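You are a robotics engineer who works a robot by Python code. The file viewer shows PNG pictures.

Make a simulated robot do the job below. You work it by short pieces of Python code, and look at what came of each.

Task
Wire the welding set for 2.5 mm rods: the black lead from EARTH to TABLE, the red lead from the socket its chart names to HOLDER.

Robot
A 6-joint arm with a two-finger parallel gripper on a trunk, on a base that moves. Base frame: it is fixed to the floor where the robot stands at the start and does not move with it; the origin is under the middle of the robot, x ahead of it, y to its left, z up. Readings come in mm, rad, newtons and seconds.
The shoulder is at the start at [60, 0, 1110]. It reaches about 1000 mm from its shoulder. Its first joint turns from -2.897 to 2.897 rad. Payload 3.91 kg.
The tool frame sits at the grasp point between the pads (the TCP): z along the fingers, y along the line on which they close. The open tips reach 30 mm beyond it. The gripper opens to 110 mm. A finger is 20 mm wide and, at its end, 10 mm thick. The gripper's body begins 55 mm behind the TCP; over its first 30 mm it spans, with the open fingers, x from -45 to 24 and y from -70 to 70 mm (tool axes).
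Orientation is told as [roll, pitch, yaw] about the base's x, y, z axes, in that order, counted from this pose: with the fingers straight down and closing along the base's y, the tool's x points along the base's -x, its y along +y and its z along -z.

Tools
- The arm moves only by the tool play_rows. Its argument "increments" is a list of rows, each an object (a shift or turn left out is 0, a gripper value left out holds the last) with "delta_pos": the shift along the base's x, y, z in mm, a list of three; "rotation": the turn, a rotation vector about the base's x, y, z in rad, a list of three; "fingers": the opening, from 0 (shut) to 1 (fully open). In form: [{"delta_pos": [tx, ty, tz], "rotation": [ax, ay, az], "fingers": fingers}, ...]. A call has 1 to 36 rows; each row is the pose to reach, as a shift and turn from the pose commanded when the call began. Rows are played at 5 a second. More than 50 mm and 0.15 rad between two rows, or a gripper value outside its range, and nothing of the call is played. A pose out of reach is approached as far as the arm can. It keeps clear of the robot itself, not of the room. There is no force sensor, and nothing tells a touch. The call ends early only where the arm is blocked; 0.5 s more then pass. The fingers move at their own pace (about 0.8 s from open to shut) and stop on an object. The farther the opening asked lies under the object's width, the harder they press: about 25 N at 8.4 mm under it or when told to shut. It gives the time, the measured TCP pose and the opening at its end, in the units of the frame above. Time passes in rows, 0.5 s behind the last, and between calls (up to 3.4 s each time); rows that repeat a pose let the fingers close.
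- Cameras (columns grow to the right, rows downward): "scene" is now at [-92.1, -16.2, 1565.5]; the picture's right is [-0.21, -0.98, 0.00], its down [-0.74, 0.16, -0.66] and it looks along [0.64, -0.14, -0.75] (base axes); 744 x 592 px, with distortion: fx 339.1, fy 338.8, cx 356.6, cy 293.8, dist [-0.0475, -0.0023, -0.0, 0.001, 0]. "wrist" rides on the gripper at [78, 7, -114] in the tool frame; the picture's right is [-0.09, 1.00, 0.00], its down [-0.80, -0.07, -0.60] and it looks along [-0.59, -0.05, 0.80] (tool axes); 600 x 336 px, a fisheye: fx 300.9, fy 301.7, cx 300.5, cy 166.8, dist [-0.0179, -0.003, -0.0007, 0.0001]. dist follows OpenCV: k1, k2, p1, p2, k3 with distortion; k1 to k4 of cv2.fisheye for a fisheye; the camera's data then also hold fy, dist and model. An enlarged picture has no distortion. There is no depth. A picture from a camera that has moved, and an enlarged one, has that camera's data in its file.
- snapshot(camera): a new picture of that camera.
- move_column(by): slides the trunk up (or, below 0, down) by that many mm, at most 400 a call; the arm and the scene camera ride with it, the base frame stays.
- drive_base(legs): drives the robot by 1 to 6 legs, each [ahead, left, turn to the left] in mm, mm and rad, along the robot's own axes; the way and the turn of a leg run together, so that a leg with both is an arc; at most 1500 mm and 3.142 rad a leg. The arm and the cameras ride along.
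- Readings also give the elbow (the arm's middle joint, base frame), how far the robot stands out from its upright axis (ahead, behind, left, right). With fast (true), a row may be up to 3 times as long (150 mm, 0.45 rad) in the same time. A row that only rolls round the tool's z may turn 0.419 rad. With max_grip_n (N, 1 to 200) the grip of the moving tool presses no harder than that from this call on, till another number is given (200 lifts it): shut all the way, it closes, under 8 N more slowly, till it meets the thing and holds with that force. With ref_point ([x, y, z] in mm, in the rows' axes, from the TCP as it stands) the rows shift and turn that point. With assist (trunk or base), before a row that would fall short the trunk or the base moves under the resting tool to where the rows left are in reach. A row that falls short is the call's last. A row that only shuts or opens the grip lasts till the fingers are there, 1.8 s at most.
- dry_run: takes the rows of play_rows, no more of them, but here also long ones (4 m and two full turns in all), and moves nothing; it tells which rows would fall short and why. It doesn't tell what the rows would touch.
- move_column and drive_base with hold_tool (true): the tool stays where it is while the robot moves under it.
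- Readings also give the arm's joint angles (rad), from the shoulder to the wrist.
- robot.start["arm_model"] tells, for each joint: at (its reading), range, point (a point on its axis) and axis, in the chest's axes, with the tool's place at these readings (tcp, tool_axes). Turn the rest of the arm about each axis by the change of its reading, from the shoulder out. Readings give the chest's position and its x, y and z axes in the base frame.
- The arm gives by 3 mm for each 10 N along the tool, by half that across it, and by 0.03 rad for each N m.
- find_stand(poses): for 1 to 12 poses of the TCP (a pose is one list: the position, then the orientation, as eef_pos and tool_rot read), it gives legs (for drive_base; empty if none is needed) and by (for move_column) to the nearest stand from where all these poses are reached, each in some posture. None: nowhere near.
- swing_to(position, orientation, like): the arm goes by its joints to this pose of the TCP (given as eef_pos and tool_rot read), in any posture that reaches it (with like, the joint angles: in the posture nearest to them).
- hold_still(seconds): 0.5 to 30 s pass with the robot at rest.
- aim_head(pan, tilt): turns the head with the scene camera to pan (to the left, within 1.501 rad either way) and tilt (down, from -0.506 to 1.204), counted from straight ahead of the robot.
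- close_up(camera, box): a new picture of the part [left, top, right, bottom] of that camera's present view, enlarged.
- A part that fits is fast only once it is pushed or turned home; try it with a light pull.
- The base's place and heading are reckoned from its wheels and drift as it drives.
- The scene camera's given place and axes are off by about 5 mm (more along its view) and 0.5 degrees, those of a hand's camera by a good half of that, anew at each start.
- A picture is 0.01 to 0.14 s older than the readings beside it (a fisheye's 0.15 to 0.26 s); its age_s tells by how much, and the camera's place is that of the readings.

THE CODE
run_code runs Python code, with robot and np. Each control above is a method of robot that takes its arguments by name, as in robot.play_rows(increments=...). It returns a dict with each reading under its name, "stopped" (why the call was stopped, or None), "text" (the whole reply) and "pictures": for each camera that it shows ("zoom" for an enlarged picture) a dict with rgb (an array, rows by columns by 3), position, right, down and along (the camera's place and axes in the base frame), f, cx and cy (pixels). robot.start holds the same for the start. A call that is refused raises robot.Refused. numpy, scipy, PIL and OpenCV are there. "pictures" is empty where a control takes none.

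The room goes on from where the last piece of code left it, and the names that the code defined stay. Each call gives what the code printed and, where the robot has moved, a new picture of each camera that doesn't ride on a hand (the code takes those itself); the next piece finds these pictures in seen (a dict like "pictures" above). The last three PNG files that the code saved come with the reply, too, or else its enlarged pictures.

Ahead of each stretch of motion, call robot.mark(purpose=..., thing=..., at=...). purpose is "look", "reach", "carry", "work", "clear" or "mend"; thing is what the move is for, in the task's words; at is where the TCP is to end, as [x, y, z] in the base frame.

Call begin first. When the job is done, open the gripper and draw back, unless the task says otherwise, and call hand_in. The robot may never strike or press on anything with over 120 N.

Request:
begin()

```text
The code runs in /workdir/runs/start0.
time: 0.0
eef_pos: [207.9, 295.1, 1250.7]
tool_rot: [-0.001, 0.005, -0.002]
width: 110.0
joint angles: [-1.302, 0.045, 0.0, 1.627, 0.002, 1.471, 1.302]
elbow: [53.4, -27.7, 1543.3]
trunk travel left (down, up): [-525.0, 15.0]
robot x, y, heading: [-0.3, 0.6, -0.005]
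stands out: [280.0, 280.0, 365.0, 280.0]
chest position: [-0.0, -0.4, 1110.6]
chest axes: [[1.0, 0.0, 0.0003], [0.0, 1.0, -0.0006], [-0.0003, 0.0006, 1.0]]
head pan, tilt: [-0.216, 0.855]
at 0 s; pictures: scene
```

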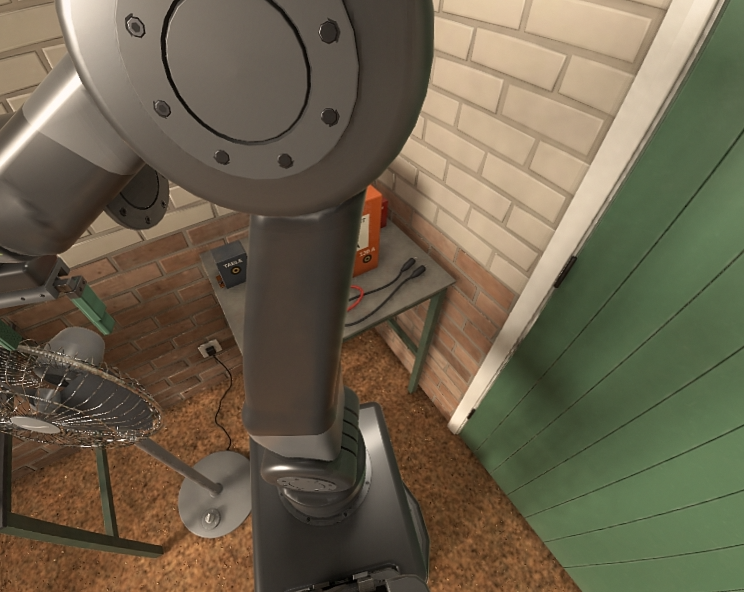

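```python
import json
from PIL import Image
s=robot.start
for k,v in s.items():
    if k!='pictures': print(k, v)
print({k:{kk:(vv if kk!='rgb' else vv.shape) for kk,vv in v.items()} for k,v in s['pictures'].items()})
w=robot.snapshot(camera='wrist')
print(w['text'])
Image.fromarray(w['pictures']['wrist']['rgb']).save('w0.png')
z=robot.close_up(camera='scene',box=[180,160,480,400])
Image.fromarray(z['pictures']['zoom']['rgb']).save('z0.png')
print(z['text'])
```

```text
stopped None
text time: 0.0
eef_pos: [207.9, 295.1, 1250.7]
tool_rot: [-0.001, 0.005, -0.002]
width: 110.0
joint angles: [-1.302, 0.045, 0.0, 1.627, 0.002, 1.471, 1.302]
elbow: [53.4, -27.7, 1543.3]
trunk travel left (down, up): [-525.0, 15.0]
robot x, y, heading: [-0.3, 0.6, -0.005]
stands out: [280.0, 280.0, 365.0, 280.0]
chest position: [-0.0, -0.4, 1110.6]
chest axes: [[1.0, 0.0, 0.0003], [0.0, 1.0, -0.0006], [-0.0003, 0.0006, 1.0]]
head pan, tilt: [-0.216, 0.855]
time 0.0
eef_pos [207.9, 295.1, 1250.7]
tool_rot [-0.001, 0.005, -0.002]
width 110.0
joint angles [-1.302, 0.045, 0.0, 1.627, 0.002, 1.471, 1.302]
elbow [53.4, -27.7, 1543.3]
trunk travel left (down, up) [-525.0, 15.0]
robot x, y, heading [-0.3, 0.6, -0.005]
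stands out [280.0, 280.0, 365.0, 280.0]
chest position [-0.0, -0.4, 1110.6]
chest axes [[1.0, 0.0, 0.0003], [0.0, 1.0, -0.0006], [-0.0003, 0.0006, 1.0]]
head pan, tilt [-0.216, 0.855]
arm_model {'at': [-1.30167, 0.0459, 0.0, 1.62595, 0.00262, 1.47166, 1.30236], 'range': [[-2.86234, 2.86234], [-1.46608, 2.05949], [0.0, 0.0], [0.03491, 2.6529], [-2.86234, 2.86234], [-2.00713, 2.00713], [-3.00197, 3.00197]], 'point': [[60.2, -0.6, -179.9], [60.3, -0.7, 0.1], [61.9, 5.0, 129.0], [52.4, -30.0, 431.9], [81.5, 75.6, 370.6], [209.0, 293.1, 345.8], [208.7, 293.1, 275.8]], 'axis': [[-0.0003, 0.0006, -1.0], [-0.964, 0.2658, 0.0004], [0.0, 0.0, 0.0], [-0.964, 0.2658, 0.0004], [0.2645, 0.9592, -0.1004], [-0.9639, 0.2661, 0.003], [-0.0033, -0.0006, -1.0]], 'slides': [False, False, False, False, False, False, False], 'tcp': [208.3, 293.0, 140.8], 'tool_axes': [[-1.0, 0.001, 0.0033], [0.001, 1.0, -0.0006], [-0.0033, -0.0006, -1.0]]}
{'scene': {'position': array([ -92.1,  -16.2, 1565.5]), 'right': array([-2.141e-01, -9.768e-01,  5.000e-04]), 'down': array([-0.7371,  0.1612, -0.6563]), 'along': array([ 0.641 , -0.1409, -0.7545]), 'f': 339.1, 'cx': 356.6, 'cy': 293.8, 'fy': 338.8, 'dist': array([-0.0475, -0.0023, -0.    ,  0.001 ,  0.    ]), 'model': 'radial', 'age_s': 0.05, 'rgb': (592, 744, 3)}, 'wrist': {'position': array([ 130.7,  301.5, 1364.3]), 'right': array([ 0.0902,  0.9959, -0.0018]), 'down': array([ 0.8027, -0.0717,  0.5922]), 'along': array([ 0.5896, -0.0549, -0.8059]), 'f': 300.9, 'cx': 300.5, 'cy': 166.8, 'fy': 301.7, 'dist': array([-0.0179, -0.003 , -0.0007,  0.0001]), 'model': 'fisheye', 'age_s': 0.187, 'rgb': (336, 600, 3)}}
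taken
2.40 times; it has an f, cx and cy of its own
at 0 s; pictures: w0.png, z0.png
```

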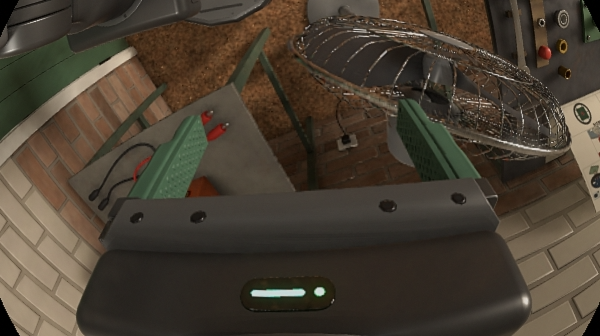

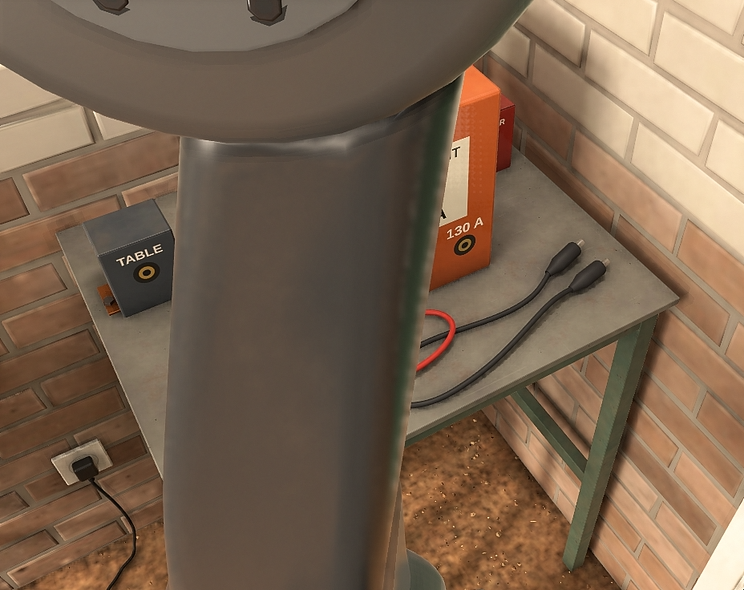

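```python
import cv2
from scipy.spatial.transform import Rotation as R
np.set_printoptions(precision=3,suppress=True,linewidth=160)
def Kd(p):
    return np.array([[p['f'],0,p['cx']],[0,p.get('fy',p['f']),p['cy']],[0,0,1.]])
def ray(p,uv):
    uv=np.array(uv,float).reshape(1,1,2)
    m=p.get('model'); d=p.get('dist')
    if m=='fisheye': n=cv2.fisheye.undistortPoints(uv,Kd(p),np.array(d,float))[0,0]
    elif d is not None and m is not None: n=cv2.undistortPointsIter(uv,Kd(p),np.array(d,float),None,None,(3,100,1e-9))[0,0]
    else: n=np.array([(uv[0,0,0]-p['cx'])/p['f'],(uv[0,0,1]-p['cy'])/p.get('fy',p['f'])])
    v=n[0]*np.array(p['right'])+n[1]*np.array(p['down'])+np.array(p['along'])
    return np.array(p['position'],float),v/np.linalg.norm(v)
def onz(p,uv,z):
    o,v=ray(p,uv); return o+v*(z-o[2])/v[2]
def onplane(p,uv,p0,n):
    o,v=ray(p,uv); n=np.array(n,float); return o+v*((np.array(p0)-o)@n)/(v@n)
def tri(*prs):
    A=np.zeros((3,3));b=np.zeros(3);rs=[]
    for p,uv in prs:
        o,v=ray(p,uv);M=np.eye(3)-np.outer(v,v);A+=M;b+=M@o;rs.append((o,M))
    x=np.linalg.solve(A,b)
    return x,[round(float(np.linalg.norm(M@(x-o))),1) for o,M in rs]
def proj(p,X):
    X=np.array(X,float).reshape(-1,3)-p['position']
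    c=np.stack([X@np.array(p['right']),X@np.array(p['down']),X@np.array(p['along'])],1)
    m=p.get('model'); d=p.get('dist')
    if m=='fisheye': return cv2.fisheye.projectPoints(c.reshape(-1,1,3),np.zeros(3),np.zeros(3),Kd(p),np.array(d,float))[0].reshape(-1,2)
    return cv2.projectPoints(c,np.zeros(3),np.zeros(3),Kd(p),np.array(d,float) if (d is not None and m is not None) else np.zeros(5))[0].reshape(-1,2)
def save(p,n): Image.fromarray(p['rgb']).save(n)
def zoom(cam,box,n=None):
    p=robot.close_up(camera=cam,box=box)['pictures']['zoom']
    if n: save(p,n)
    return p
S0=s['pictures']['scene'];W0=w['pictures']['wrist'];Z0=z['pictures']['zoom']
print({k:v for k,v in Z0.items() if k!='rgb'})
ZW0=zoom('wrist',[50,60,330,230],'zw0.png')
print({k:v for k,v in ZW0.items() if k!='rgb'},ZW0['rgb'].shape)
Z0b=zoom('scene',[0,250,300,560],'z0b.png')
```

```text
{'position': array([ -92.1,  -16.2, 1565.5]), 'right': array([-0.214, -0.977,  0.001]), 'down': array([-0.737,  0.161, -0.656]), 'along': array([ 0.641, -0.141, -0.754]), 'f': 815.3, 'cx': 439.1, 'cy': 329.3, 'age_s': 0.05}
{'position': array([ 130.7,  301.5, 1364.3]), 'right': array([ 0.09 ,  0.996, -0.002]), 'down': array([ 0.803, -0.072,  0.592]), 'along': array([ 0.59 , -0.055, -0.806]), 'f': 456.8, 'cx': 552.9, 'cy': 351.1, 'age_s': 0.187} (600, 600, 3)
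at 0 s; pictures: zw0.png, z0b.png
```

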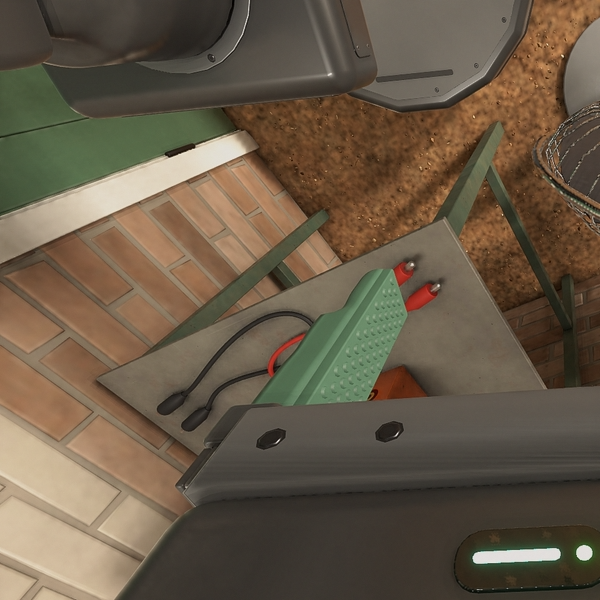

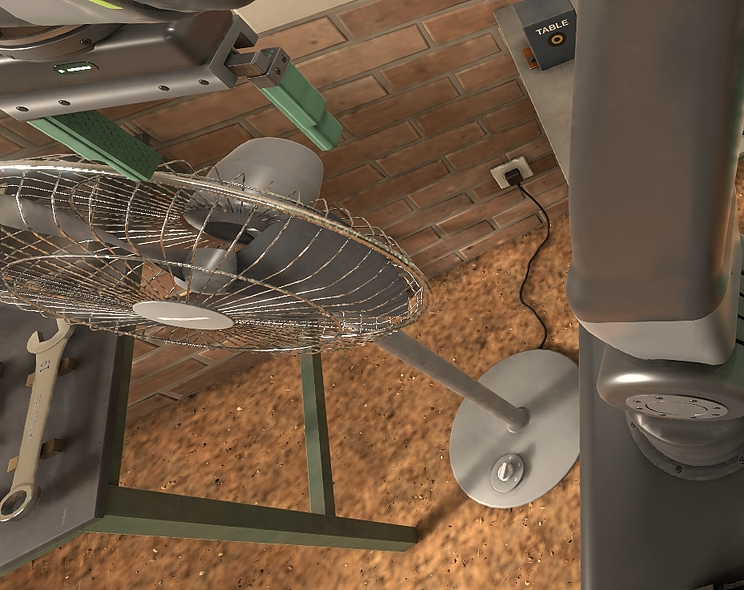

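```python
print('corner',tri((Z0,(679,298)),(ZW0,(97,379))))
print('plug1',tri((Z0,(565,259)),(ZW0,(195,418))))
print('plug2',tri((Z0,(588,277)),(ZW0,(172,403))))
print('leg foot',tri((Z0,(573,568)),(ZW0,(322,214))))
zt=tri((Z0,(679,298)),(ZW0,(97,379)))[0][2]
for n,p,uv in [('FL',ZW0,(445,219)),('Ledge',ZW0,(546,388)),('BL',Z0,(56,232)),('redA',ZW0,(405,272)),('redB',ZW0,(424,296)),('tablebox bl',Z0,(124,316)),('weld br',Z0,(490,266))]:
    print(n,onz(p,uv,zt))
print('fan base',onz(Z0b,(517,420),20))
ZW1=zoom('wrist',[270,0,600,200],'zw1.png')
```

```text
corner (array([ 532.949, -465.745,  807.792]), [3.9, 3.9])
plug1 (array([ 615.946, -339.539,  823.521]), [4.3, 4.3])
plug2 (array([ 580.486, -358.696,  822.319]), [3.5, 3.5])
leg foot (array([ 543.53 , -430.23 ,   24.152]), [0.5, 0.5])
FL [322.235 148.002 807.792]
Ledge [610.155 245.9   807.792]
BL [837.176 318.567 807.792]
redA [389.012  77.802 807.792]
redB [427.304  93.783 807.792]
tablebox bl [657.24  222.103 807.792]
weld br [ 645.519 -247.114  807.792]
fan base [304.322 488.073  20.   ]
at 0 s; pictures: zw1.png
```

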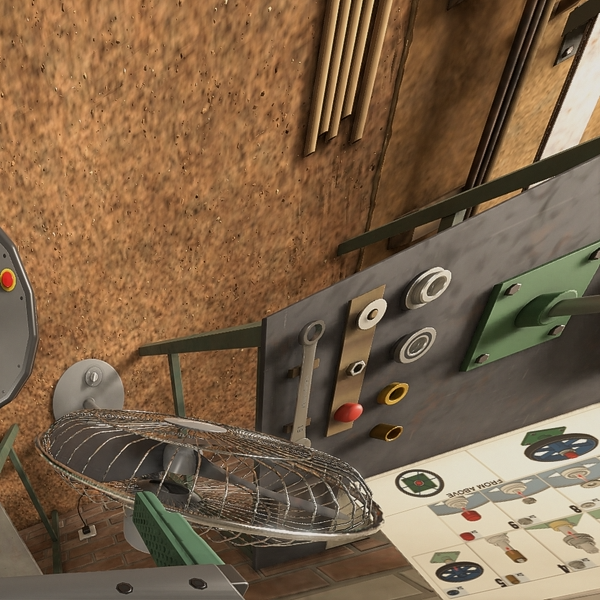

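```python
from scipy.spatial.transform import Slerp
R0=np.diag([-1.,1,-1])
def rpy2R(r): return R.from_euler('xyz',r).as_matrix()@R0
def R2rpy(M): return R.from_matrix(M@R0.T).as_euler('xyz')
def ori(yaw,tilt,roll=0): return rpy2R([roll,-tilt,yaw])
cmd={'p':np.array(s['eef_pos'],float),'R':rpy2R(s['tool_rot']),'g':1.0}
last=s
def mkrows(wps,step=40,rstep=0.12,ease=True,start=None):
    """wps: list of (pos,R,fingers); piecewise path, eased at both ends"""
    st=start or cmd
    P=[st['p']]+[np.array(w_[0],float) for w_ in wps]; Rs=[st['R']]+[w_[1] for w_ in wps]
    G=[st['g']]
    for w_ in wps: G.append(G[-1] if (len(w_)<3 or w_[2] is None) else w_[2])
    L=[max(np.linalg.norm(P[i+1]-P[i])/step,R.from_matrix(Rs[i+1]@Rs[i].T).magnitude()/rstep,1e-3) for i in range(len(wps))]
    T=np.r_[0,np.cumsum(L)]
    if ease and T[-1]>2:
        n=int(np.ceil(T[-1]))+2
        wts=np.ones(n);wts[0]=wts[-1]=0.35;wts[1]=wts[-2]=0.7
    else:
        n=max(1,int(np.ceil(T[-1])));wts=np.ones(n)
    ts=np.cumsum(wts)/wts.sum()*T[-1];ts[-1]=T[-1]
    sl=Slerp(T,R.from_matrix(np.array(Rs)));rows=[];poses=[]
    for t in ts:
        p=np.array([np.interp(t,T,np.array(P)[:,k]) for k in range(3)]);M=sl(t).as_matrix();g=float(np.interp(t,T,G))
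        rows.append({'delta_pos':(p-st['p']).tolist(),'rotation':R.from_matrix(M@st['R'].T).as_rotvec().tolist(),'fingers':min(1,max(0,g))});poses.append((p,M,g))
    return rows,poses
def brief(r):
    print('t',r['time'],'pos',r['eef_pos'],'rot',r['tool_rot'],'w',r['width'],'stopped',r['stopped']);print('  q',r['joint angles'],'elbow',r['elbow'],'chest',r['chest position'])
def go(wps,step=40,rstep=0.12,ease=True,**kw):
    global last
    rows,poses=mkrows(wps,step,rstep,ease)
    r=robot.play_rows(increments=rows,**kw);last=r
    cmd['p'],cmd['R'],cmd['g']=poses[-1]
    brief(r)
    if r['stopped'] or 'short' in r['text']: print(r['text'])
    return r
def dry(wps,start=None,**kw):
    rows,poses=mkrows(wps,start=start,**kw);r=robot.dry_run(increments=rows);print(len(rows),r['text']);return r
wp=[([290,130,1250],ori(0.05,0.12)),([370,-130,1200],ori(0.15,0.38))]
dry(wp)
```

```text
14 would fall short: row 9, 10, 11, 12, 13, 14 (row 9: the arm would meet the robot's body; short by 39.0 mm and 0.035 rad; another posture of the arm reaches the last pose; with assist the robot looks for a place from which the rows are in reach)
at 0 s; pictures: scene
```

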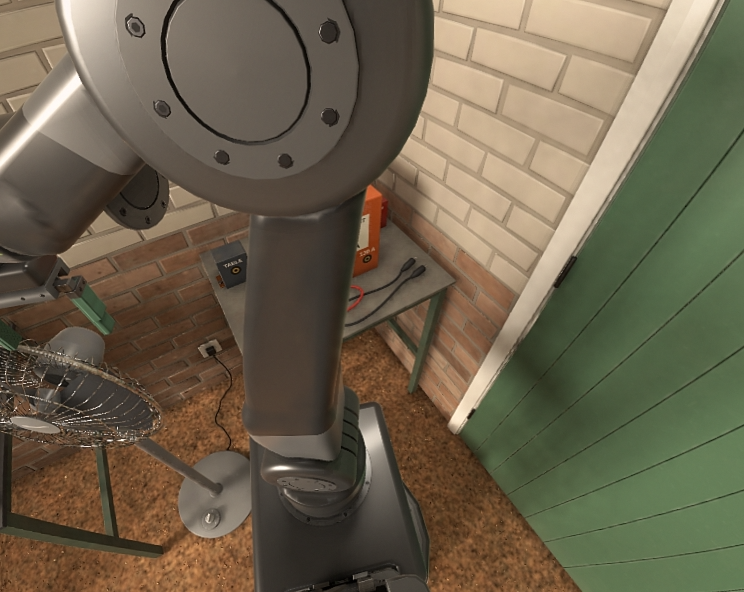

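```python
from scipy.optimize import least_squares
am=s['arm_model'];JA=np.array(am['at']);JP=np.array(am['point']);JX=np.array(am['axis']);JR=np.array(am['range'])
def fk(q,chest=None,cR=None):
    chest=np.array(last['chest position'] if chest is None else chest);cR=np.array(last['chest axes']).T if cR is None else cR
    M=np.eye(3);t=np.zeros(3);pts=[]
    for i in range(7):
        pts.append(M@JP[i]+t)
        if i==2: continue
        Ri=R.from_rotvec(JX[i]/np.linalg.norm(JX[i])*(q[i]-JA[i])).as_matrix()
        t=M@(JP[i]-Ri@JP[i])+t;M=M@Ri
    return cR@(M@np.array(am['tcp'])+t)+chest,cR@M@np.array(am['tool_axes']).T,np.array(pts)@cR.T+chest
def ik(p,M,q0=None,**kw):
    q0=np.array(last['joint angles'] if q0 is None else q0,float);idx=[0,1,3,4,5,6]
    def f(x):
        q=np.zeros(7);q[idx]=x;a,b,_=fk(q,**kw);return np.r_[a-p,300*R.from_matrix(b@M.T).as_rotvec()]
    r=least_squares(f,np.clip(q0[idx],JR[idx,0]+1e-3,JR[idx,1]-1e-3),bounds=(JR[idx,0],JR[idx,1]));q=np.zeros(7);q[idx]=r.x
    return q,np.linalg.norm(r.fun)
for P,y,t in [([370,-130,1200],.15,.38),([440,-120,1170],.15,.3),([460,-120,1150],.2,.3)]:
    q,e=ik(np.array(P),ori(y,t));print(q,e,fk(q)[2][[3,5]])
wp=[([360,170,1245],ori(0.05,0.1)),([440,30,1210],ori(0.12,0.2)),([460,-120,1170],ori(0.2,0.3))]
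dry(wp)
```

```text
[ 0.303 -0.043  0.     1.858  0.195  0.991 -0.533] 2.284130895122302e-13 [[  -5.11    19.318 1538.129]
 [ 294.725 -141.414 1390.339]]
[ 0.192  0.161  0.     1.758  0.123  0.943 -0.4  ] 1.204812054008596e-13 [[  79.616   -4.892 1543.135]
 [ 380.014 -129.11  1365.817]]
[ 0.19   0.232  0.     1.738  0.144  0.897 -0.464] 1.5214538036962174e-13 [[ 109.78   -10.639 1540.638]
 [ 400.54  -132.094 1345.816]]
15 every row is in reach
at 0 s; pictures: scene
```

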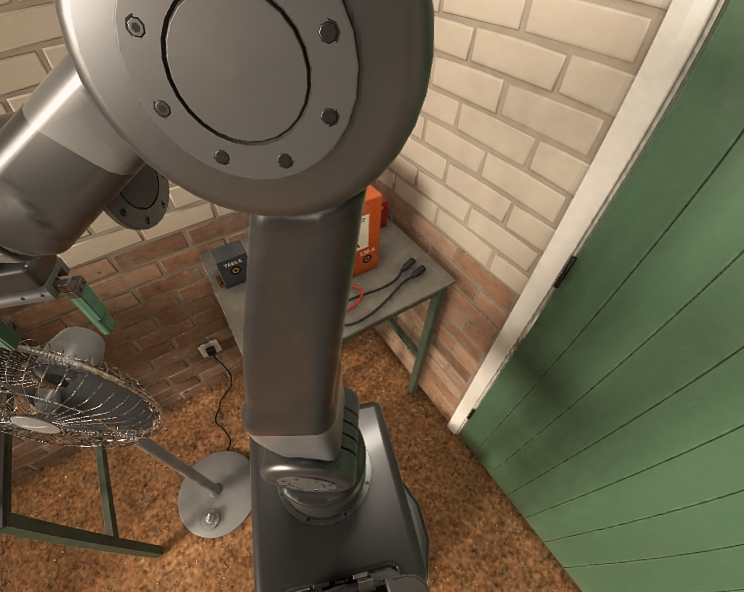

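```python
print(tri((Z0b,(183,314)),(ZW1,(200,425))))
print(tri((Z0b,(428,290)),(ZW1,(36,440))))
print('welder top', onplane(Z0,(499,93),[645.5,-247,808],[0.946,0.325,0]))
```

```text
(array([ 212.928,  489.477, 1000.528]), [1.9, 1.9])
(array([214.576, 279.695, 958.746]), [5.7, 5.7])
welder top [ 644.448 -243.938 1070.099]
at 0 s; pictures: none, as the robot has not moved
```

```python
robot.mark(purpose='reach',thing='black lead',at=[450,-130,1180])
wp=[([355,170,1247],ori(0.05,0.1)),([432,30,1215],ori(0.12,0.19)),([450,-130,1180],ori(0.2,0.27))]
r=go(wp)
W1=robot.snapshot(camera='wrist')['pictures']['wrist'];save(W1,'w1.png')
ZW=zoom('wrist',[170,0,430,200],'zw.png');Z1a=ZW
```

```text
t 4.2 pos [449.8, -129.3, 1178.9] rot [0.003, -0.271, 0.199] w 110.0 stopped None
  q [0.22, 0.194, 0.0, 1.684, 0.131, 1.021, -0.475] elbow [93.6, -7.8, 1541.3] chest [-0.4, -0.6, 1110.4]
at 4 s; pictures: scene, w1.png, zw.png
```

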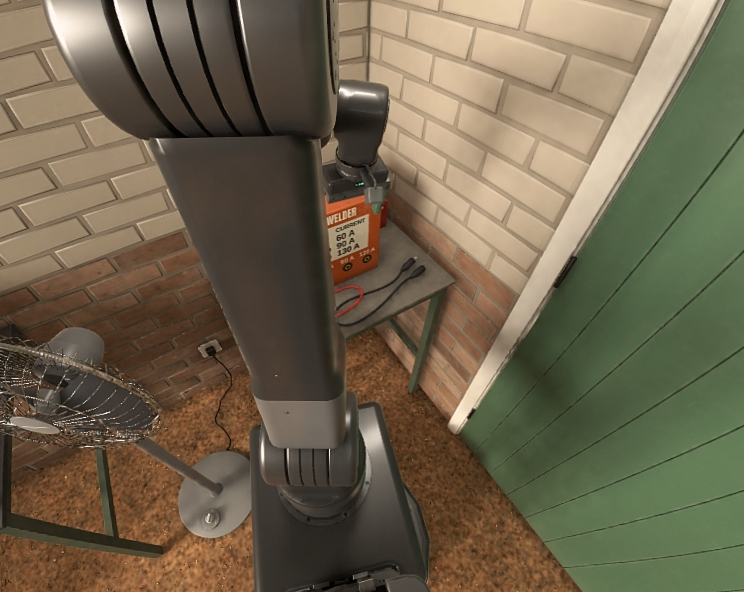

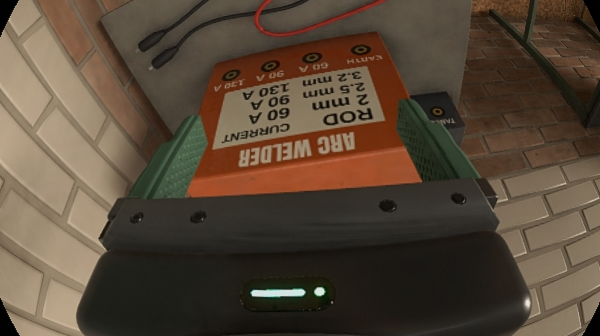

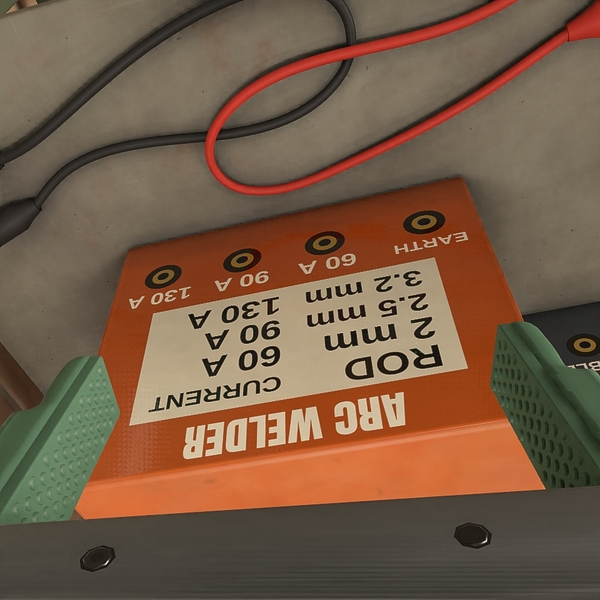

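```python
S1=seen['scene']
Z1b=zoom('wrist',[110,0,210,100],'a.png')
Z1c=zoom('scene',[320,210,444,330],'b.png')
Z1d=zoom('wrist',[290,20,390,100],'c.png')
```

```text
at 4 s; pictures: a.png, b.png, c.png
```

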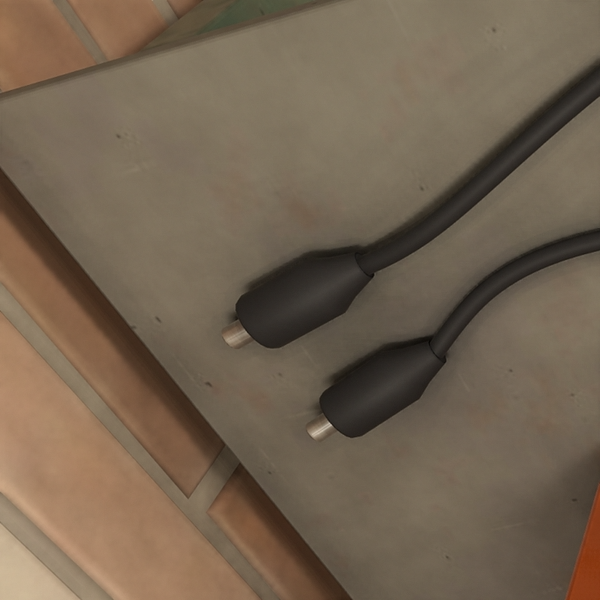

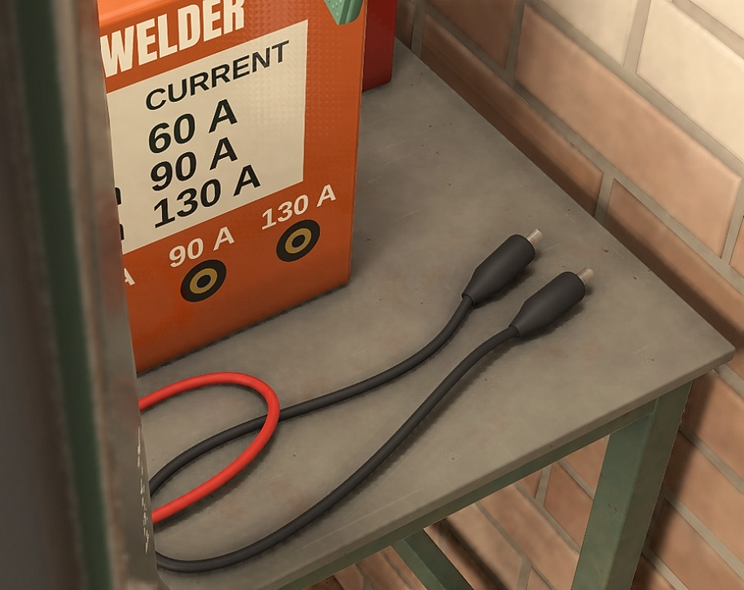

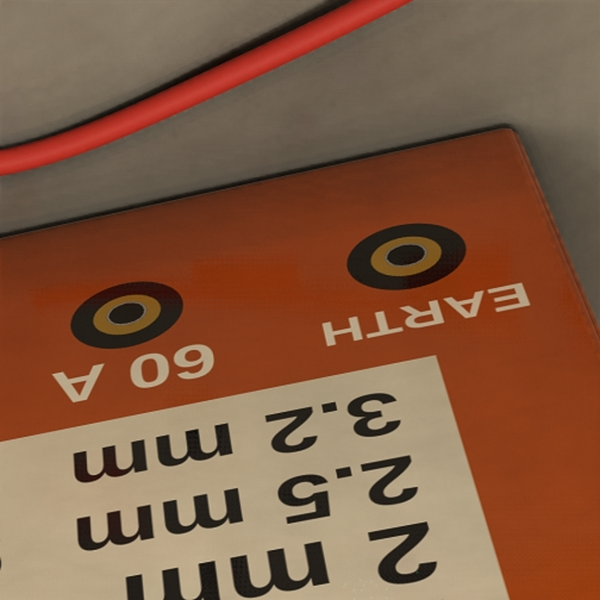

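```python
print('corner',tri((Z1c,(735,349)),(ZW0,(97,379))))
print('90A',tri((Z1c,(203,280)),(Z1a,(241,260))))
print('130A',tri((Z1c,(297.5,241)),(Z1a,(163,277))))
print('A tip',tri((Z1c,(538,234)),(Z1b,(314,431))),'neck',tri((Z1c,(468,299)),(Z1b,(438,348))))
print('B tip',tri((Z1c,(589,273)),(Z1b,(229,338))),'neck',tri((Z1c,(515,331)),(Z1b,(366,262))))
print('weld br',tri((Z1c,(347,285)),(Z1a,(129,250))))
for zt in (800,805,810):
    print(zt,'weld bl',onz(Z1d,(515,128),zt),'br',onz(Z1a,(129,250),zt),'Atip',onz(Z1b,(314,431),zt+12),onz(Z1c,(538,234),zt+12))
Z1e=zoom('wrist',[400,70,500,170],'a.png')
Z1f=zoom('wrist',[300,0,480,60],'b.png')
```

```text
corner (array([ 533.305, -466.622,  807.018]), [3.7, 3.7])
90A (array([ 607.324, -148.058,  866.333]), [4.7, 4.7])
130A (array([ 622.562, -209.3  ,  873.577]), [3.9, 3.9])
A tip (array([ 623.972, -363.476,  848.695]), [1.1, 1.1]) neck (array([ 590.059, -308.879,  835.62 ]), [1.8, 1.8])
B tip (array([ 590.512, -386.489,  841.556]), [1.2, 1.2]) neck (array([ 559.461, -328.929,  833.485]), [1.3, 1.3])
weld br (array([ 640.764, -247.699,  811.267]), [3.6, 3.6])
800 weld bl [552.093  25.703 800.   ] br [ 647.529 -253.919  800.   ] Atip [ 649.006 -383.907  812.   ] [ 659.84  -379.887  812.   ]
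805 weld bl [549.872  23.875 805.   ] br [ 644.289 -252.761  805.   ] Atip [ 645.664 -381.294  817.   ] [ 654.857 -377.483  817.   ]
810 weld bl [547.651  22.046 810.   ] br [ 641.049 -251.603  810.   ] Atip [ 642.322 -378.681  822.   ] [ 649.875 -375.079  822.   ]
at 4 s; pictures: a.png, b.png
```

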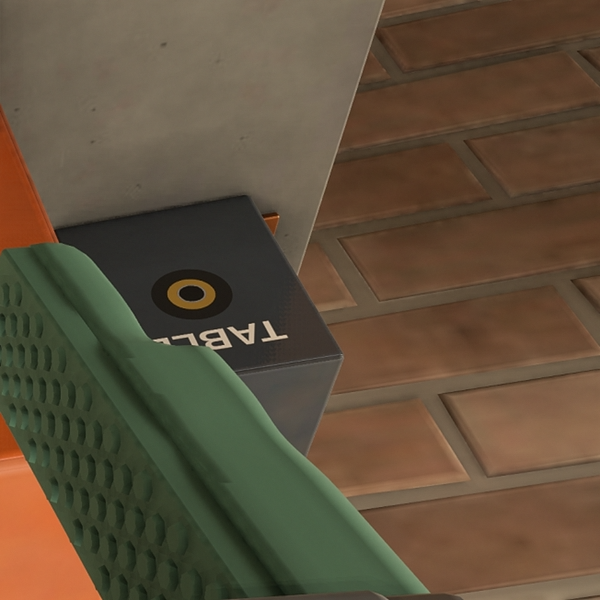

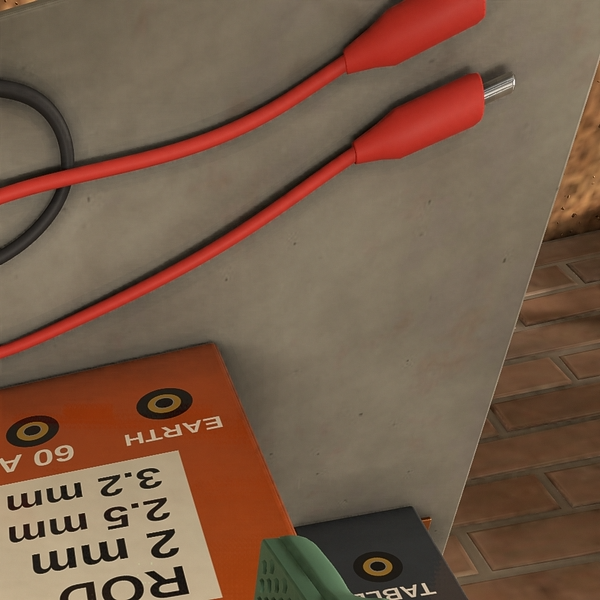

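```python
print('red2 tip',tri((ZW0,(436,287)),(Z1f,(514,82))))
print('A tip',tri((ZW0,(186,427)),(Z1b,(314,431))),'B tip',tri((ZW0,(160,411)),(Z1b,(229,338))))
print('A neck',tri((ZW0,(208,407)),(Z1b,(438,348))),'B neck',tri((ZW0,(188,392)),(Z1b,(366,262))))
print('weld bl',tri((ZW0,(405,366)),(Z1d,(515,128))))
print('corner',tri((ZW0,(97,379)),(W1,(99,19))))
print('TABLE',tri((Z0,(147,272.5)),(Z1e,(191,294))))
def topmap(p,z,xr=(300,900),yr=(-520,330),sc=1.2):
    xs=np.arange(xr[1],xr[0],-1/sc);ys=np.arange(yr[1],yr[0],-1/sc)
    X,Y=np.meshgrid(xs,ys,indexing='ij');uv=proj(p,np.stack([X,Y,np.full_like(X,z)],-1)).reshape(X.shape+(2,)).astype(np.float32)
    im=cv2.remap(p['rgb'],uv[...,0],uv[...,1],cv2.INTER_CUBIC)
    return im
def grid(im,xr=(300,900),yr=(-520,330),sc=1.2,st=100):
    im=im.copy()
    for x in range(int(np.ceil(xr[0]/st))*st,xr[1],st):
        r_=int((xr[1]-x)*sc);cv2.line(im,(0,r_),(im.shape[1],r_),(0,255,255),1);cv2.putText(im,str(x),(2,r_-2),0,0.45,(255,255,0),1)
    for y in range(int(np.ceil(yr[0]/st))*st,yr[1],st):
        c=int((yr[1]-y)*sc);cv2.line(im,(c,0),(c,im.shape[0]),(0,255,255),1);cv2.putText(im,str(y),(c+2,12),0,0.45,(255,255,0),1)
    return im
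Image.fromarray(grid(topmap(W1,812))).save('a.png')
Image.fromarray(grid(topmap(W0,812))).save('b.png')
```

```text
red2 tip (array([409.598, 117.82 , 819.375]), [0.5, 0.5])
A tip (array([ 652.47 , -389.458,  801.892]), [2.9, 2.9]) B tip (array([ 610.791, -410.387,  802.656]), [2.6, 2.6])
A neck (array([ 607.069, -323.355,  803.552]), [1.4, 1.4]) B neck (array([ 577.355, -346.388,  796.102]), [0.9, 0.9])
weld bl (array([554.047,  27.171, 796.45 ]), [0.4, 0.4])
corner (array([ 540.583, -483.848,  791.521]), [0.7, 0.7])
TABLE (array([675.002, 180.539, 854.451]), [3.1, 3.1])
at 4 s; pictures: a.png, b.png
```

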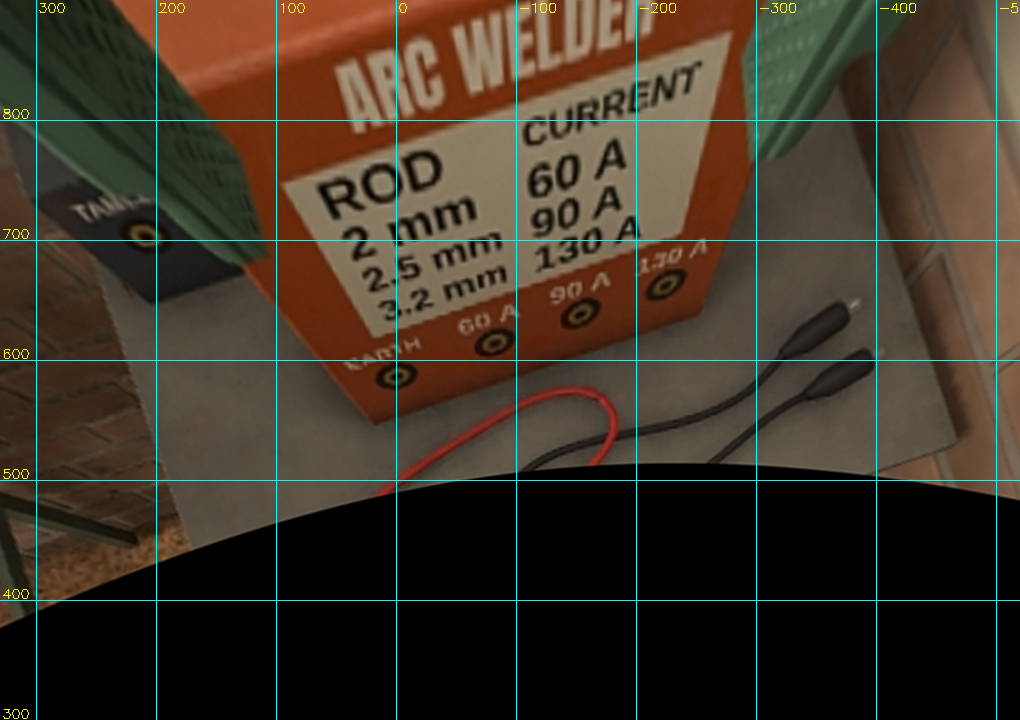

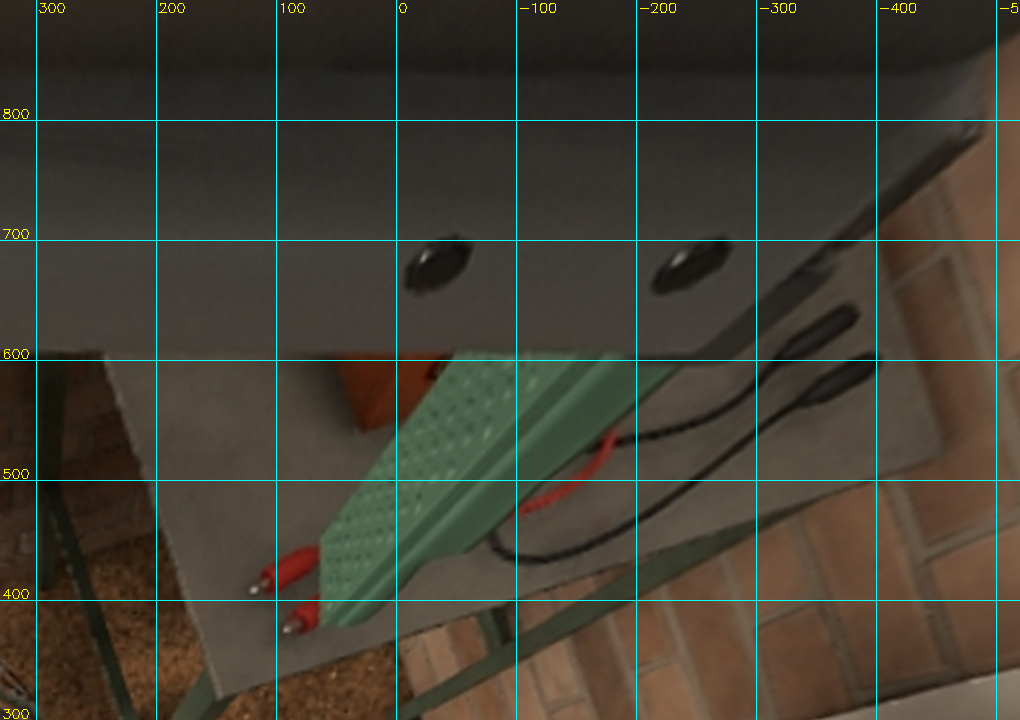

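```python
def toolpose(r): return np.array(r['eef_pos'],float),rpy2R(r['tool_rot'])
def intool(p,r):
    t,M=toolpose(r);q=dict(p);q['position']=M.T@(p['position']-t)
    for k in('right','down','along'):q[k]=M.T@p[k]
    return q
WT=intool(W1,last);print(WT['position'],WT['right'],WT['down'],WT['along'])
for n,uv in [('rail L',(110,215)),('rail R',(480,181)),('rail L2',(100,247)),('rail R2',(497,222)),('body L',(78,310)),('body R',(531,300)),('bodyL1',(100,255)),('bodyR1',(505,240))]:
    print(n,[onplane(WT,uv,[x,0,0],[1,0,0]) for x in (15,24)])
for n,uv,y in [('Ltip a',(199,116),-55),('Ltip b',(208,143),-55),('Rtip a',(399,100),55),('Rtip b',(398,128),55),('Lbase',(186,196),-55),('Rbase',(422,181),55)]:
    print(n,onplane(WT,uv,[0,y,0],[0,1,0]))
print('holder br',onz(Z1c,(391,82),803))
print('dia',np.linalg.norm(onz(Z1b,(262,277),812)-onz(Z1b,(300,335),812)))
Zh=zoom('scene',[300,70,420,230],'a.png')
Zf=zoom('wrist',[380,80,500,200],'b.png')
Image.fromarray(S0['rgb'][180:380,0:200]).resize((800,800),Image.LANCZOS).save('c.png')
```

```text
[  79.013    5.359 -114.62 ] [-0.087  0.996 -0.001] [-0.8   -0.07  -0.595] [-0.593 -0.051  0.803]
rail L [array([ 15.   , -71.054, -49.539]), array([ 24.   , -60.31 , -58.689])]
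rail R [array([ 15.   ,  63.168, -43.726]), array([ 24.   ,  55.041, -53.694])]
rail L2 [array([ 15.   , -67.529, -64.981]), array([ 24.   , -57.281, -71.96 ])]
rail R2 [array([ 15.   ,  60.124, -63.269]), array([ 24.   ,  52.424, -70.489])]
body L [array([ 15.   , -64.812, -89.744]), array([ 24.   , -54.946, -93.242])]
body R [array([ 15.   ,  58.657, -91.573]), array([ 24.   ,  51.163, -94.813])]
bodyL1 [array([ 15.   , -65.696, -68.334]), array([ 24.   , -55.706, -74.842])]
bodyR1 [array([ 15.   ,  59.481, -70.562]), array([ 24.   ,  51.872, -76.756])]
Ltip a [ 14.347 -55.     25.176]
Ltip b [ -4.188 -55.     27.147]
Rtip a [ 9.425 55.    35.983]
Rtip b [-7.418 55.    33.603]
Lbase [ -5.146 -55.    -17.017]
Rbase [-10.212  55.    -11.701]
holder br [ 847.779 -331.853  803.   ]
dia 24.14941037706346
at 4 s; pictures: a.png, b.png, c.png
```

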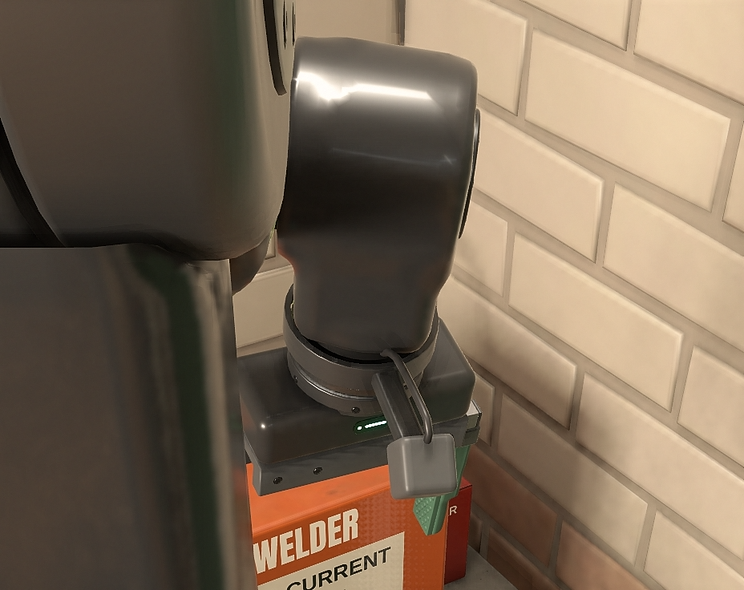

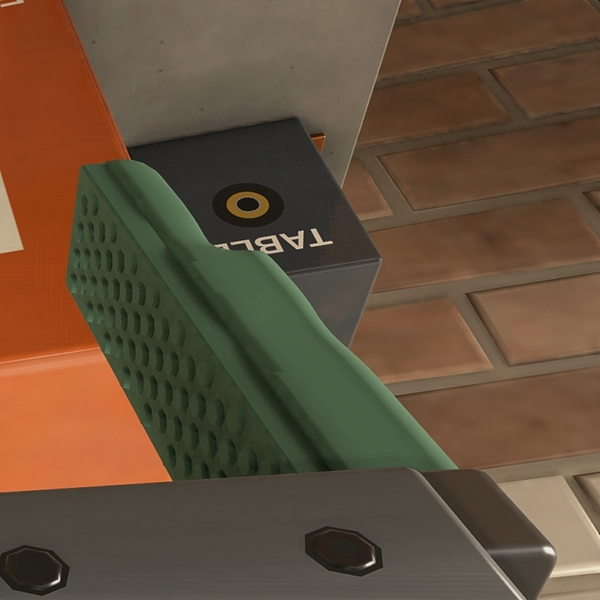

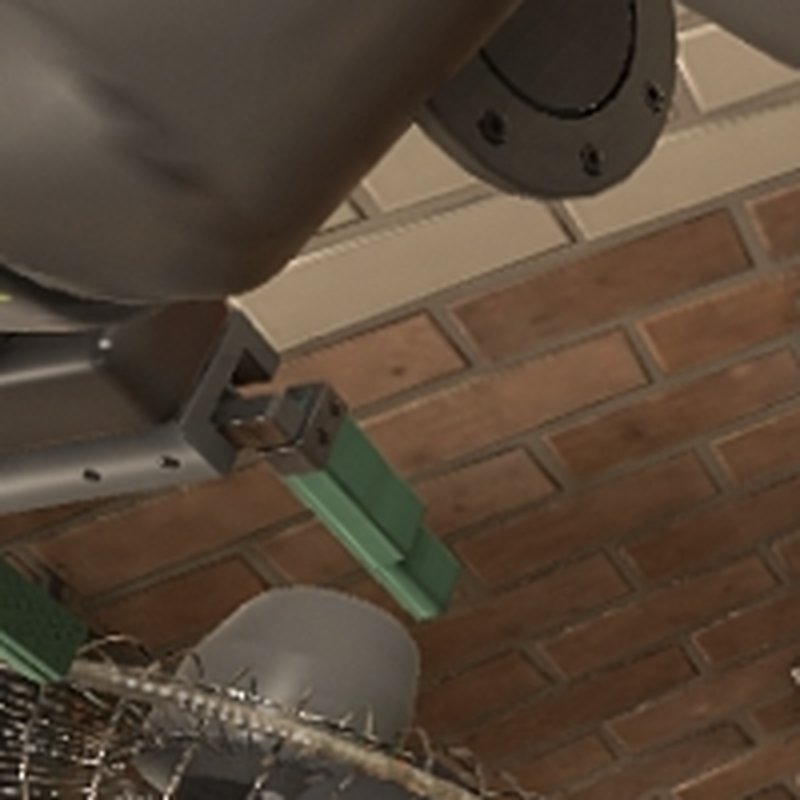

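```python
YAW=0.331;U=np.array([np.cos(YAW),np.sin(YAW),0]);V=np.array([-np.sin(YAW),np.cos(YAW),0]);Zv=np.array([0,0,1.])
O=np.array([599.8,-114.1,0]) # middle of the welder's face
def B(x): x=np.array(x,float)-O;return np.stack([x@U,x@V,x[...,2]],-1)
def Wd(b): return O+b[0]*U+b[1]*V+b[2]*Zv
print('corners',B([647.5,-253.9,800]),B([552.1,25.7,800]),'FR',B(onz(Z1c,(735,349),800)),'FL',B(onz(ZW0,(445,219),800)))
print('holder br',B(onz(Z1c,(391,82),800)),'TABLE bl',B(onz(Z1e,(247,195),800)),B(onz(Z1e,(55,230),800)))
print('wall corner',B(onz(S1,(369,60),1200)))
boxes={'welder':([0,-148,800],[330,148,1072]),'table':([160,195,800],[260,295,915]),'holder':([160,-295,800],[260,-195,915]),'wall':([-600,-500,0],[600,-345,2500]),'bench':([-178,-330,770],[370,330,800])}
def boxpts(lo,hi,n=5):
    g=np.stack(np.meshgrid(*[np.linspace(a,b,n) for a,b in zip(lo,hi)]),-1).reshape(-1,3);return g
def handpts(g):
    h=g*55
    return {'fing':np.vstack([boxpts([-10,h,-55],[10,h+14,30]),boxpts([-10,-h-14,-55],[10,-h,30])]),'body':boxpts([-24,-60,-110],[24,60,-55],7),
     'wrist':np.array([[48*np.cos(a),48*np.sin(a),z_] for a in np.linspace(0,6.28,16) for z_ in(-75,-110,-150,-200,-250)]),'cam':boxpts([62,-14,-145],[110,28,-98])}
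def clear(poses,verbose=True):
    best={};q=None
    for i,(p,M,g) in enumerate(poses):
        parts={k:v@M.T+p for k,v in handpts(g).items()}
        q,e=ik(p,M,q);J=fk(q)[2]
        parts['fore']=np.linspace(J[4],J[5],10)
        for k,pts in parts.items():
            b=B(pts)
            for n,(lo,hi) in boxes.items():
                d=np.linalg.norm(np.maximum(0,np.maximum(np.array(lo)-b,b-np.array(hi))),axis=1).min()-(58 if k=='fore' else 0)
                if d<best.get((k,n),(1e9,))[0]: best[(k,n)]=(round(float(d),1),i)
    print({k:v for k,v in best.items() if v[0]<45},'q end',q,round(e,2))
TH=0.5
def tcp_for(C,yaw,zc=24,th=None):
    M=ori(yaw,TH if th is None else th);return np.array(C,float)-zc*M[:,2],M
pA,MA=tcp_for([628,-356,812],-0.94);print(pA)
wp=[([500,-230,1100],ori(-0.3,0.37),0.7),([570,-305,980],ori(-0.8,0.47),0.4),(pA+[-6,8,70],MA,0.31)]
clear(mkrows(wp)[1]);clear(mkrows(wp+[(pA,MA)])[1]);dry(wp+[(pA,MA)])
```

```text
corners [  -0.323 -147.713  800.   ] [  0.323 147.713 800.   ] FR [-169.397 -320.944  800.   ] FL [-175.48   335.176  800.   ]
holder br [ 166.842 -288.893  800.   ] TABLE bl [159.989 294.114 800.   ] [159.89  208.529 800.   ]
wall corner [ 629.588 -500.384 1200.   ]
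[ 621.214 -346.708  833.062]
{('body', 'welder'): (16.3, 12), ('wrist', 'welder'): (28.6, 12), ('fore', 'welder'): (30.1, 12)} q end [ 0.408  1.036  0.     1.472 -0.92   0.311  1.373] 0.0
{('fing', 'bench'): (1.9, 14), ('body', 'welder'): (16.2, 13), ('wrist', 'welder'): (29.0, 12), ('fore', 'welder'): (26.4, 14)} q end [ 0.452  1.182  0.     1.437 -1.271  0.238  1.698] 0.0
15 every row is in reach
at 4 s; pictures: scene
```

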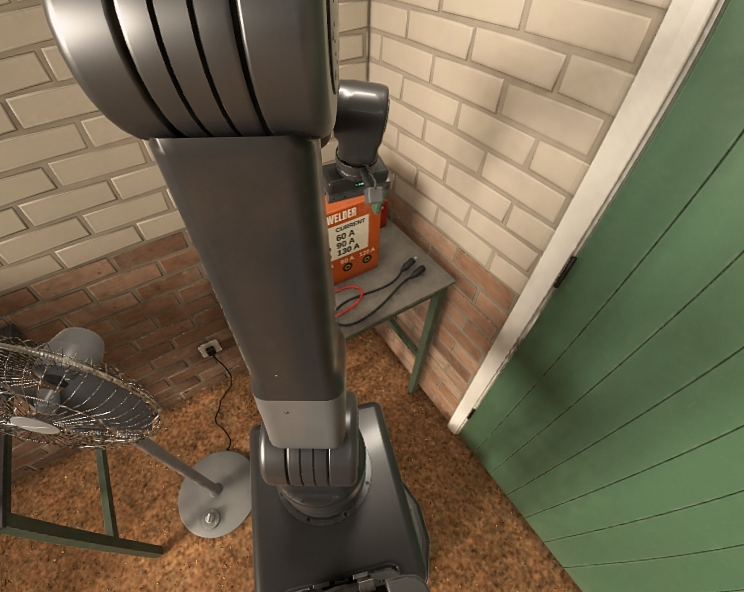

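```python
def sock_tcp(S,back=0,zc=24,lead=21): return tcp_for(np.array(S,float)-U*(lead+back),YAW,zc)
keys={'A':(pA,MA),'B':tcp_for([590,-378,812],-1.05),'EARTHpre':sock_tcp([565,-12,858],60),'EARTH':sock_tcp([565,-12,858]),'TABLE':sock_tcp([675,180,858]),'90pre':sock_tcp([610,-148,858],60),'HOLD':sock_tcp([830,-295,858]),
 'red2':tcp_for([432,92,812],2.1),'red1':tcp_for([395,70,812],2.1),'high':tcp_for([560,-290,1150],-0.6),'redhigh':tcp_for([450,60,1150],1.5)}
for h in (1110,1000,900,800):
    print(h)
    for k,(p,M) in keys.items():
        az=-np.arctan2(p[1],p[0]-60)
        q,e=ik(p,M,[az,0.5,0,1.6,0,0.8,-az-R2rpy(M)[2]],chest=[0,0,h]);print('  ',k,q,round(e,1),fk(q,chest=[0,0,h])[2][3].round())
```

```text
1110
   A [ 0.454  1.182  0.     1.437 -1.27   0.237  1.696] 0.0 [ 401. -167. 1319.]
   B [ 0.52   1.162  0.     1.503 -1.433  0.248  1.904] 0.0 [ 386. -187. 1326.]
   EARTHpre [ 0.226  0.84   0.     1.871  1.588  0.256 -2.089] 0.0 [ 340.  -65. 1434.]
   EARTH [ 0.083  0.87   0.     1.737  1.226  0.206 -1.587] 0.0 [ 356.  -26. 1425.]
   TABLE [-0.384  1.017  0.     1.586 -0.496  0.047  0.542] 1.6 [ 375.  126. 1378.]
   90pre [ 0.434  0.902  0.     1.639  1.008  0.403 -1.67 ] 0.0 [ 339. -130. 1415.]
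   HOLD [ 0.399  1.361  0.     0.539  0.42   0.899 -0.937] 0.0 [ 438. -160. 1248.]
   red2 [-0.116  1.027  0.     1.647  0.658  0.799 -2.529] 0.0 [ 400.   39. 1375.]
   red1 [-0.067  1.01   0.     1.748  0.684  0.746 -2.626] 0.0 [ 397.   22. 1381.]
   high [ 0.369  0.45   0.     1.493 -0.169  0.715  0.331] 0.0 [ 193.  -52. 1519.]
   redhigh [-0.02   0.26   0.     1.617  0.525  1.259 -1.643] 0.0 [ 123.    0. 1538.]
1000
   A [ 0.4    0.975  0.     1.417 -0.696  0.396  1.141] 0.0 [ 363. -129. 1282.]
   B [ 0.453  0.95   0.     1.489 -0.799  0.386  1.298] 0.0 [ 349. -142. 1290.]
   EARTHpre [ 0.075  0.527  0.     1.93   0.723  0.289 -1.063] 0.0 [ 233.  -14. 1397.]
   EARTH [-0.005  0.601  0.     1.807  0.55   0.297 -0.819] 0.0 [ 263.   -0. 1383.]
   TABLE [-0.402  0.796  0.     1.527 -0.11   0.321  0.166] 0.0 [ 311.  105. 1336.]
   90pre [ 0.396  0.652  0.     1.673  0.68   0.531 -1.272] 0.0 [ 265.  -86. 1372.]
   HOLD [ 0.398  1.213  0.     0.539  0.38   1.035 -0.866] 0.0 [ 416. -150. 1197.]
   red2 [-0.124  0.763  0.     1.693  0.56   0.976 -2.363] 0.0 [ 320.   31. 1345.]
   red1 [-0.079  0.723  0.     1.799  0.565  0.935 -2.434] 0.0 [ 307.   19. 1355.]
   high [ 0.368  0.366  0.     1.279 -0.131  1.011  0.274] 0.0 [ 161.  -40. 1419.]
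   redhigh [-0.023  0.163  0.     1.408  0.497  1.525 -1.489] 0.0 [  81.   -1. 1432.]
900
   A [ 0.385  0.815  0.     1.346 -0.468  0.596  0.894] 0.0 [ 319. -106. 1231.]
   B [ 0.434  0.785  0.     1.415 -0.526  0.586  1.006] 0.0 [ 304. -114. 1239.]
   EARTHpre [ 0.038  0.289  0.     1.897  0.359  0.511 -0.644] 0.0 [ 135.   -4. 1326.]
   EARTH [-0.023  0.393  0.     1.767  0.295  0.521 -0.531] 0.0 [ 179.    2. 1316.]
   TABLE [-0.402  0.635  0.     1.45  -0.066  0.559  0.118] 0.0 [ 258.   83. 1276.]
   90pre [ 0.38   0.462  0.     1.625  0.492  0.723 -1.029] 0.0 [ 197.  -56. 1307.]
   HOLD [ 0.396  1.122  0.     0.448  0.348  1.204 -0.793] 0.0 [ 398. -142. 1131.]
   red2 [-0.13   0.55   0.     1.659  0.495  1.188 -2.218] 0.0 [ 241.   23. 1293.]
   red1 [-0.086  0.49   0.     1.764  0.49   1.164 -2.274] 0.0 [ 218.   12. 1303.]
   high [ 0.368  0.353  0.     1.016 -0.116  1.285  0.237] 0.0 [ 156.  -38. 1321.]
   redhigh [-0.022  0.143  0.     1.155  0.507  1.765 -1.358] 0.0 [  72.   -1. 1333.]
800
   A [ 0.38   0.695  0.     1.226 -0.357  0.819  0.752] 0.0 [ 280.  -89. 1162.]
   B [ 0.427  0.66   0.     1.292 -0.397  0.812  0.843] 0.0 [ 264.  -94. 1170.]
   EARTHpre [ 0.03   0.125  0.     1.761  0.238  0.797 -0.489] 0.0 [  65.   -1. 1233.]
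   EARTH [-0.027  0.245  0.     1.637  0.203  0.789 -0.413] 0.0 [ 116.    0. 1229.]
   TABLE [-0.403  0.52   0.     1.314 -0.049  0.809  0.096] 0.0 [ 217.   66. 1198.]
   90pre [ 0.373  0.327  0.     1.501  0.389  0.955 -0.873] 0.0 [ 145.  -34. 1223.]
   HOLD [ 0.396  1.094  0.     0.233  0.327  1.433 -0.709] 0.0 [ 392. -139. 1041.]
   red2 [-0.132  0.387  0.     1.554  0.462  1.425 -2.089] 0.0 [ 176.   14. 1217.]
   red1 [-0.089  0.312  0.     1.655  0.453  1.419 -2.137] 0.0 [ 145.    6. 1225.]
   high [ 0.368  0.415  0.     0.648 -0.111  1.589  0.202] 0.0 [ 180.  -47. 1214.]
   redhigh [-0.019  0.184  0.     0.831  0.554  2.007 -1.211] 1.5 [  90.   -1. 1232.]
at 4 s; pictures: none, as the robot has not moved
```

```python
robot.mark(purpose='reach',thing='black lead',at=[450,-130,1010])
r=robot.move_column(by=-170);last=r;brief(r)
cmd['p']=cmd['p']+[0,0,-170]
def snapw(n=None):
    p=robot.snapshot(camera='wrist')['pictures']['wrist']
    if n: save(p,n)
    return p
W2=snapw('w.png')
t0,M0=toolpose(s);WM=intool(W0,s)
def camM(p): return np.stack([p['right'],p['down'],p['along']],1)
def tool_from_cam(p):
    M=camM(p)@camM(WM).T;M=R.from_matrix(M).as_matrix();return p['position']-M@WM['position'],M
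print(WM['position'],tool_from_cam(W2)[0],R2rpy(tool_from_cam(W2)[1]),cmd['p'])
print(tool_from_cam(W1)[0],R2rpy(tool_from_cam(W1)[1]))
```

```text
t 6.8 pos [449.6, -130.7, 1009.7] rot [0.003, -0.271, 0.199] w 110.0 stopped None
  q [0.22, 0.194, 0.0, 1.686, 0.131, 1.018, -0.475] elbow [93.3, -6.4, 1373.9] chest [-0.2, -2.1, 941.7]
[  77.78     6.132 -113.219] [ 448.332 -129.258 1010.078] [ 0.005 -0.267  0.199] [ 450. -130. 1010.]
[ 448.322 -130.126 1179.841] [ 0.004 -0.27   0.201]
at 7 s; pictures: scene, w.png
```

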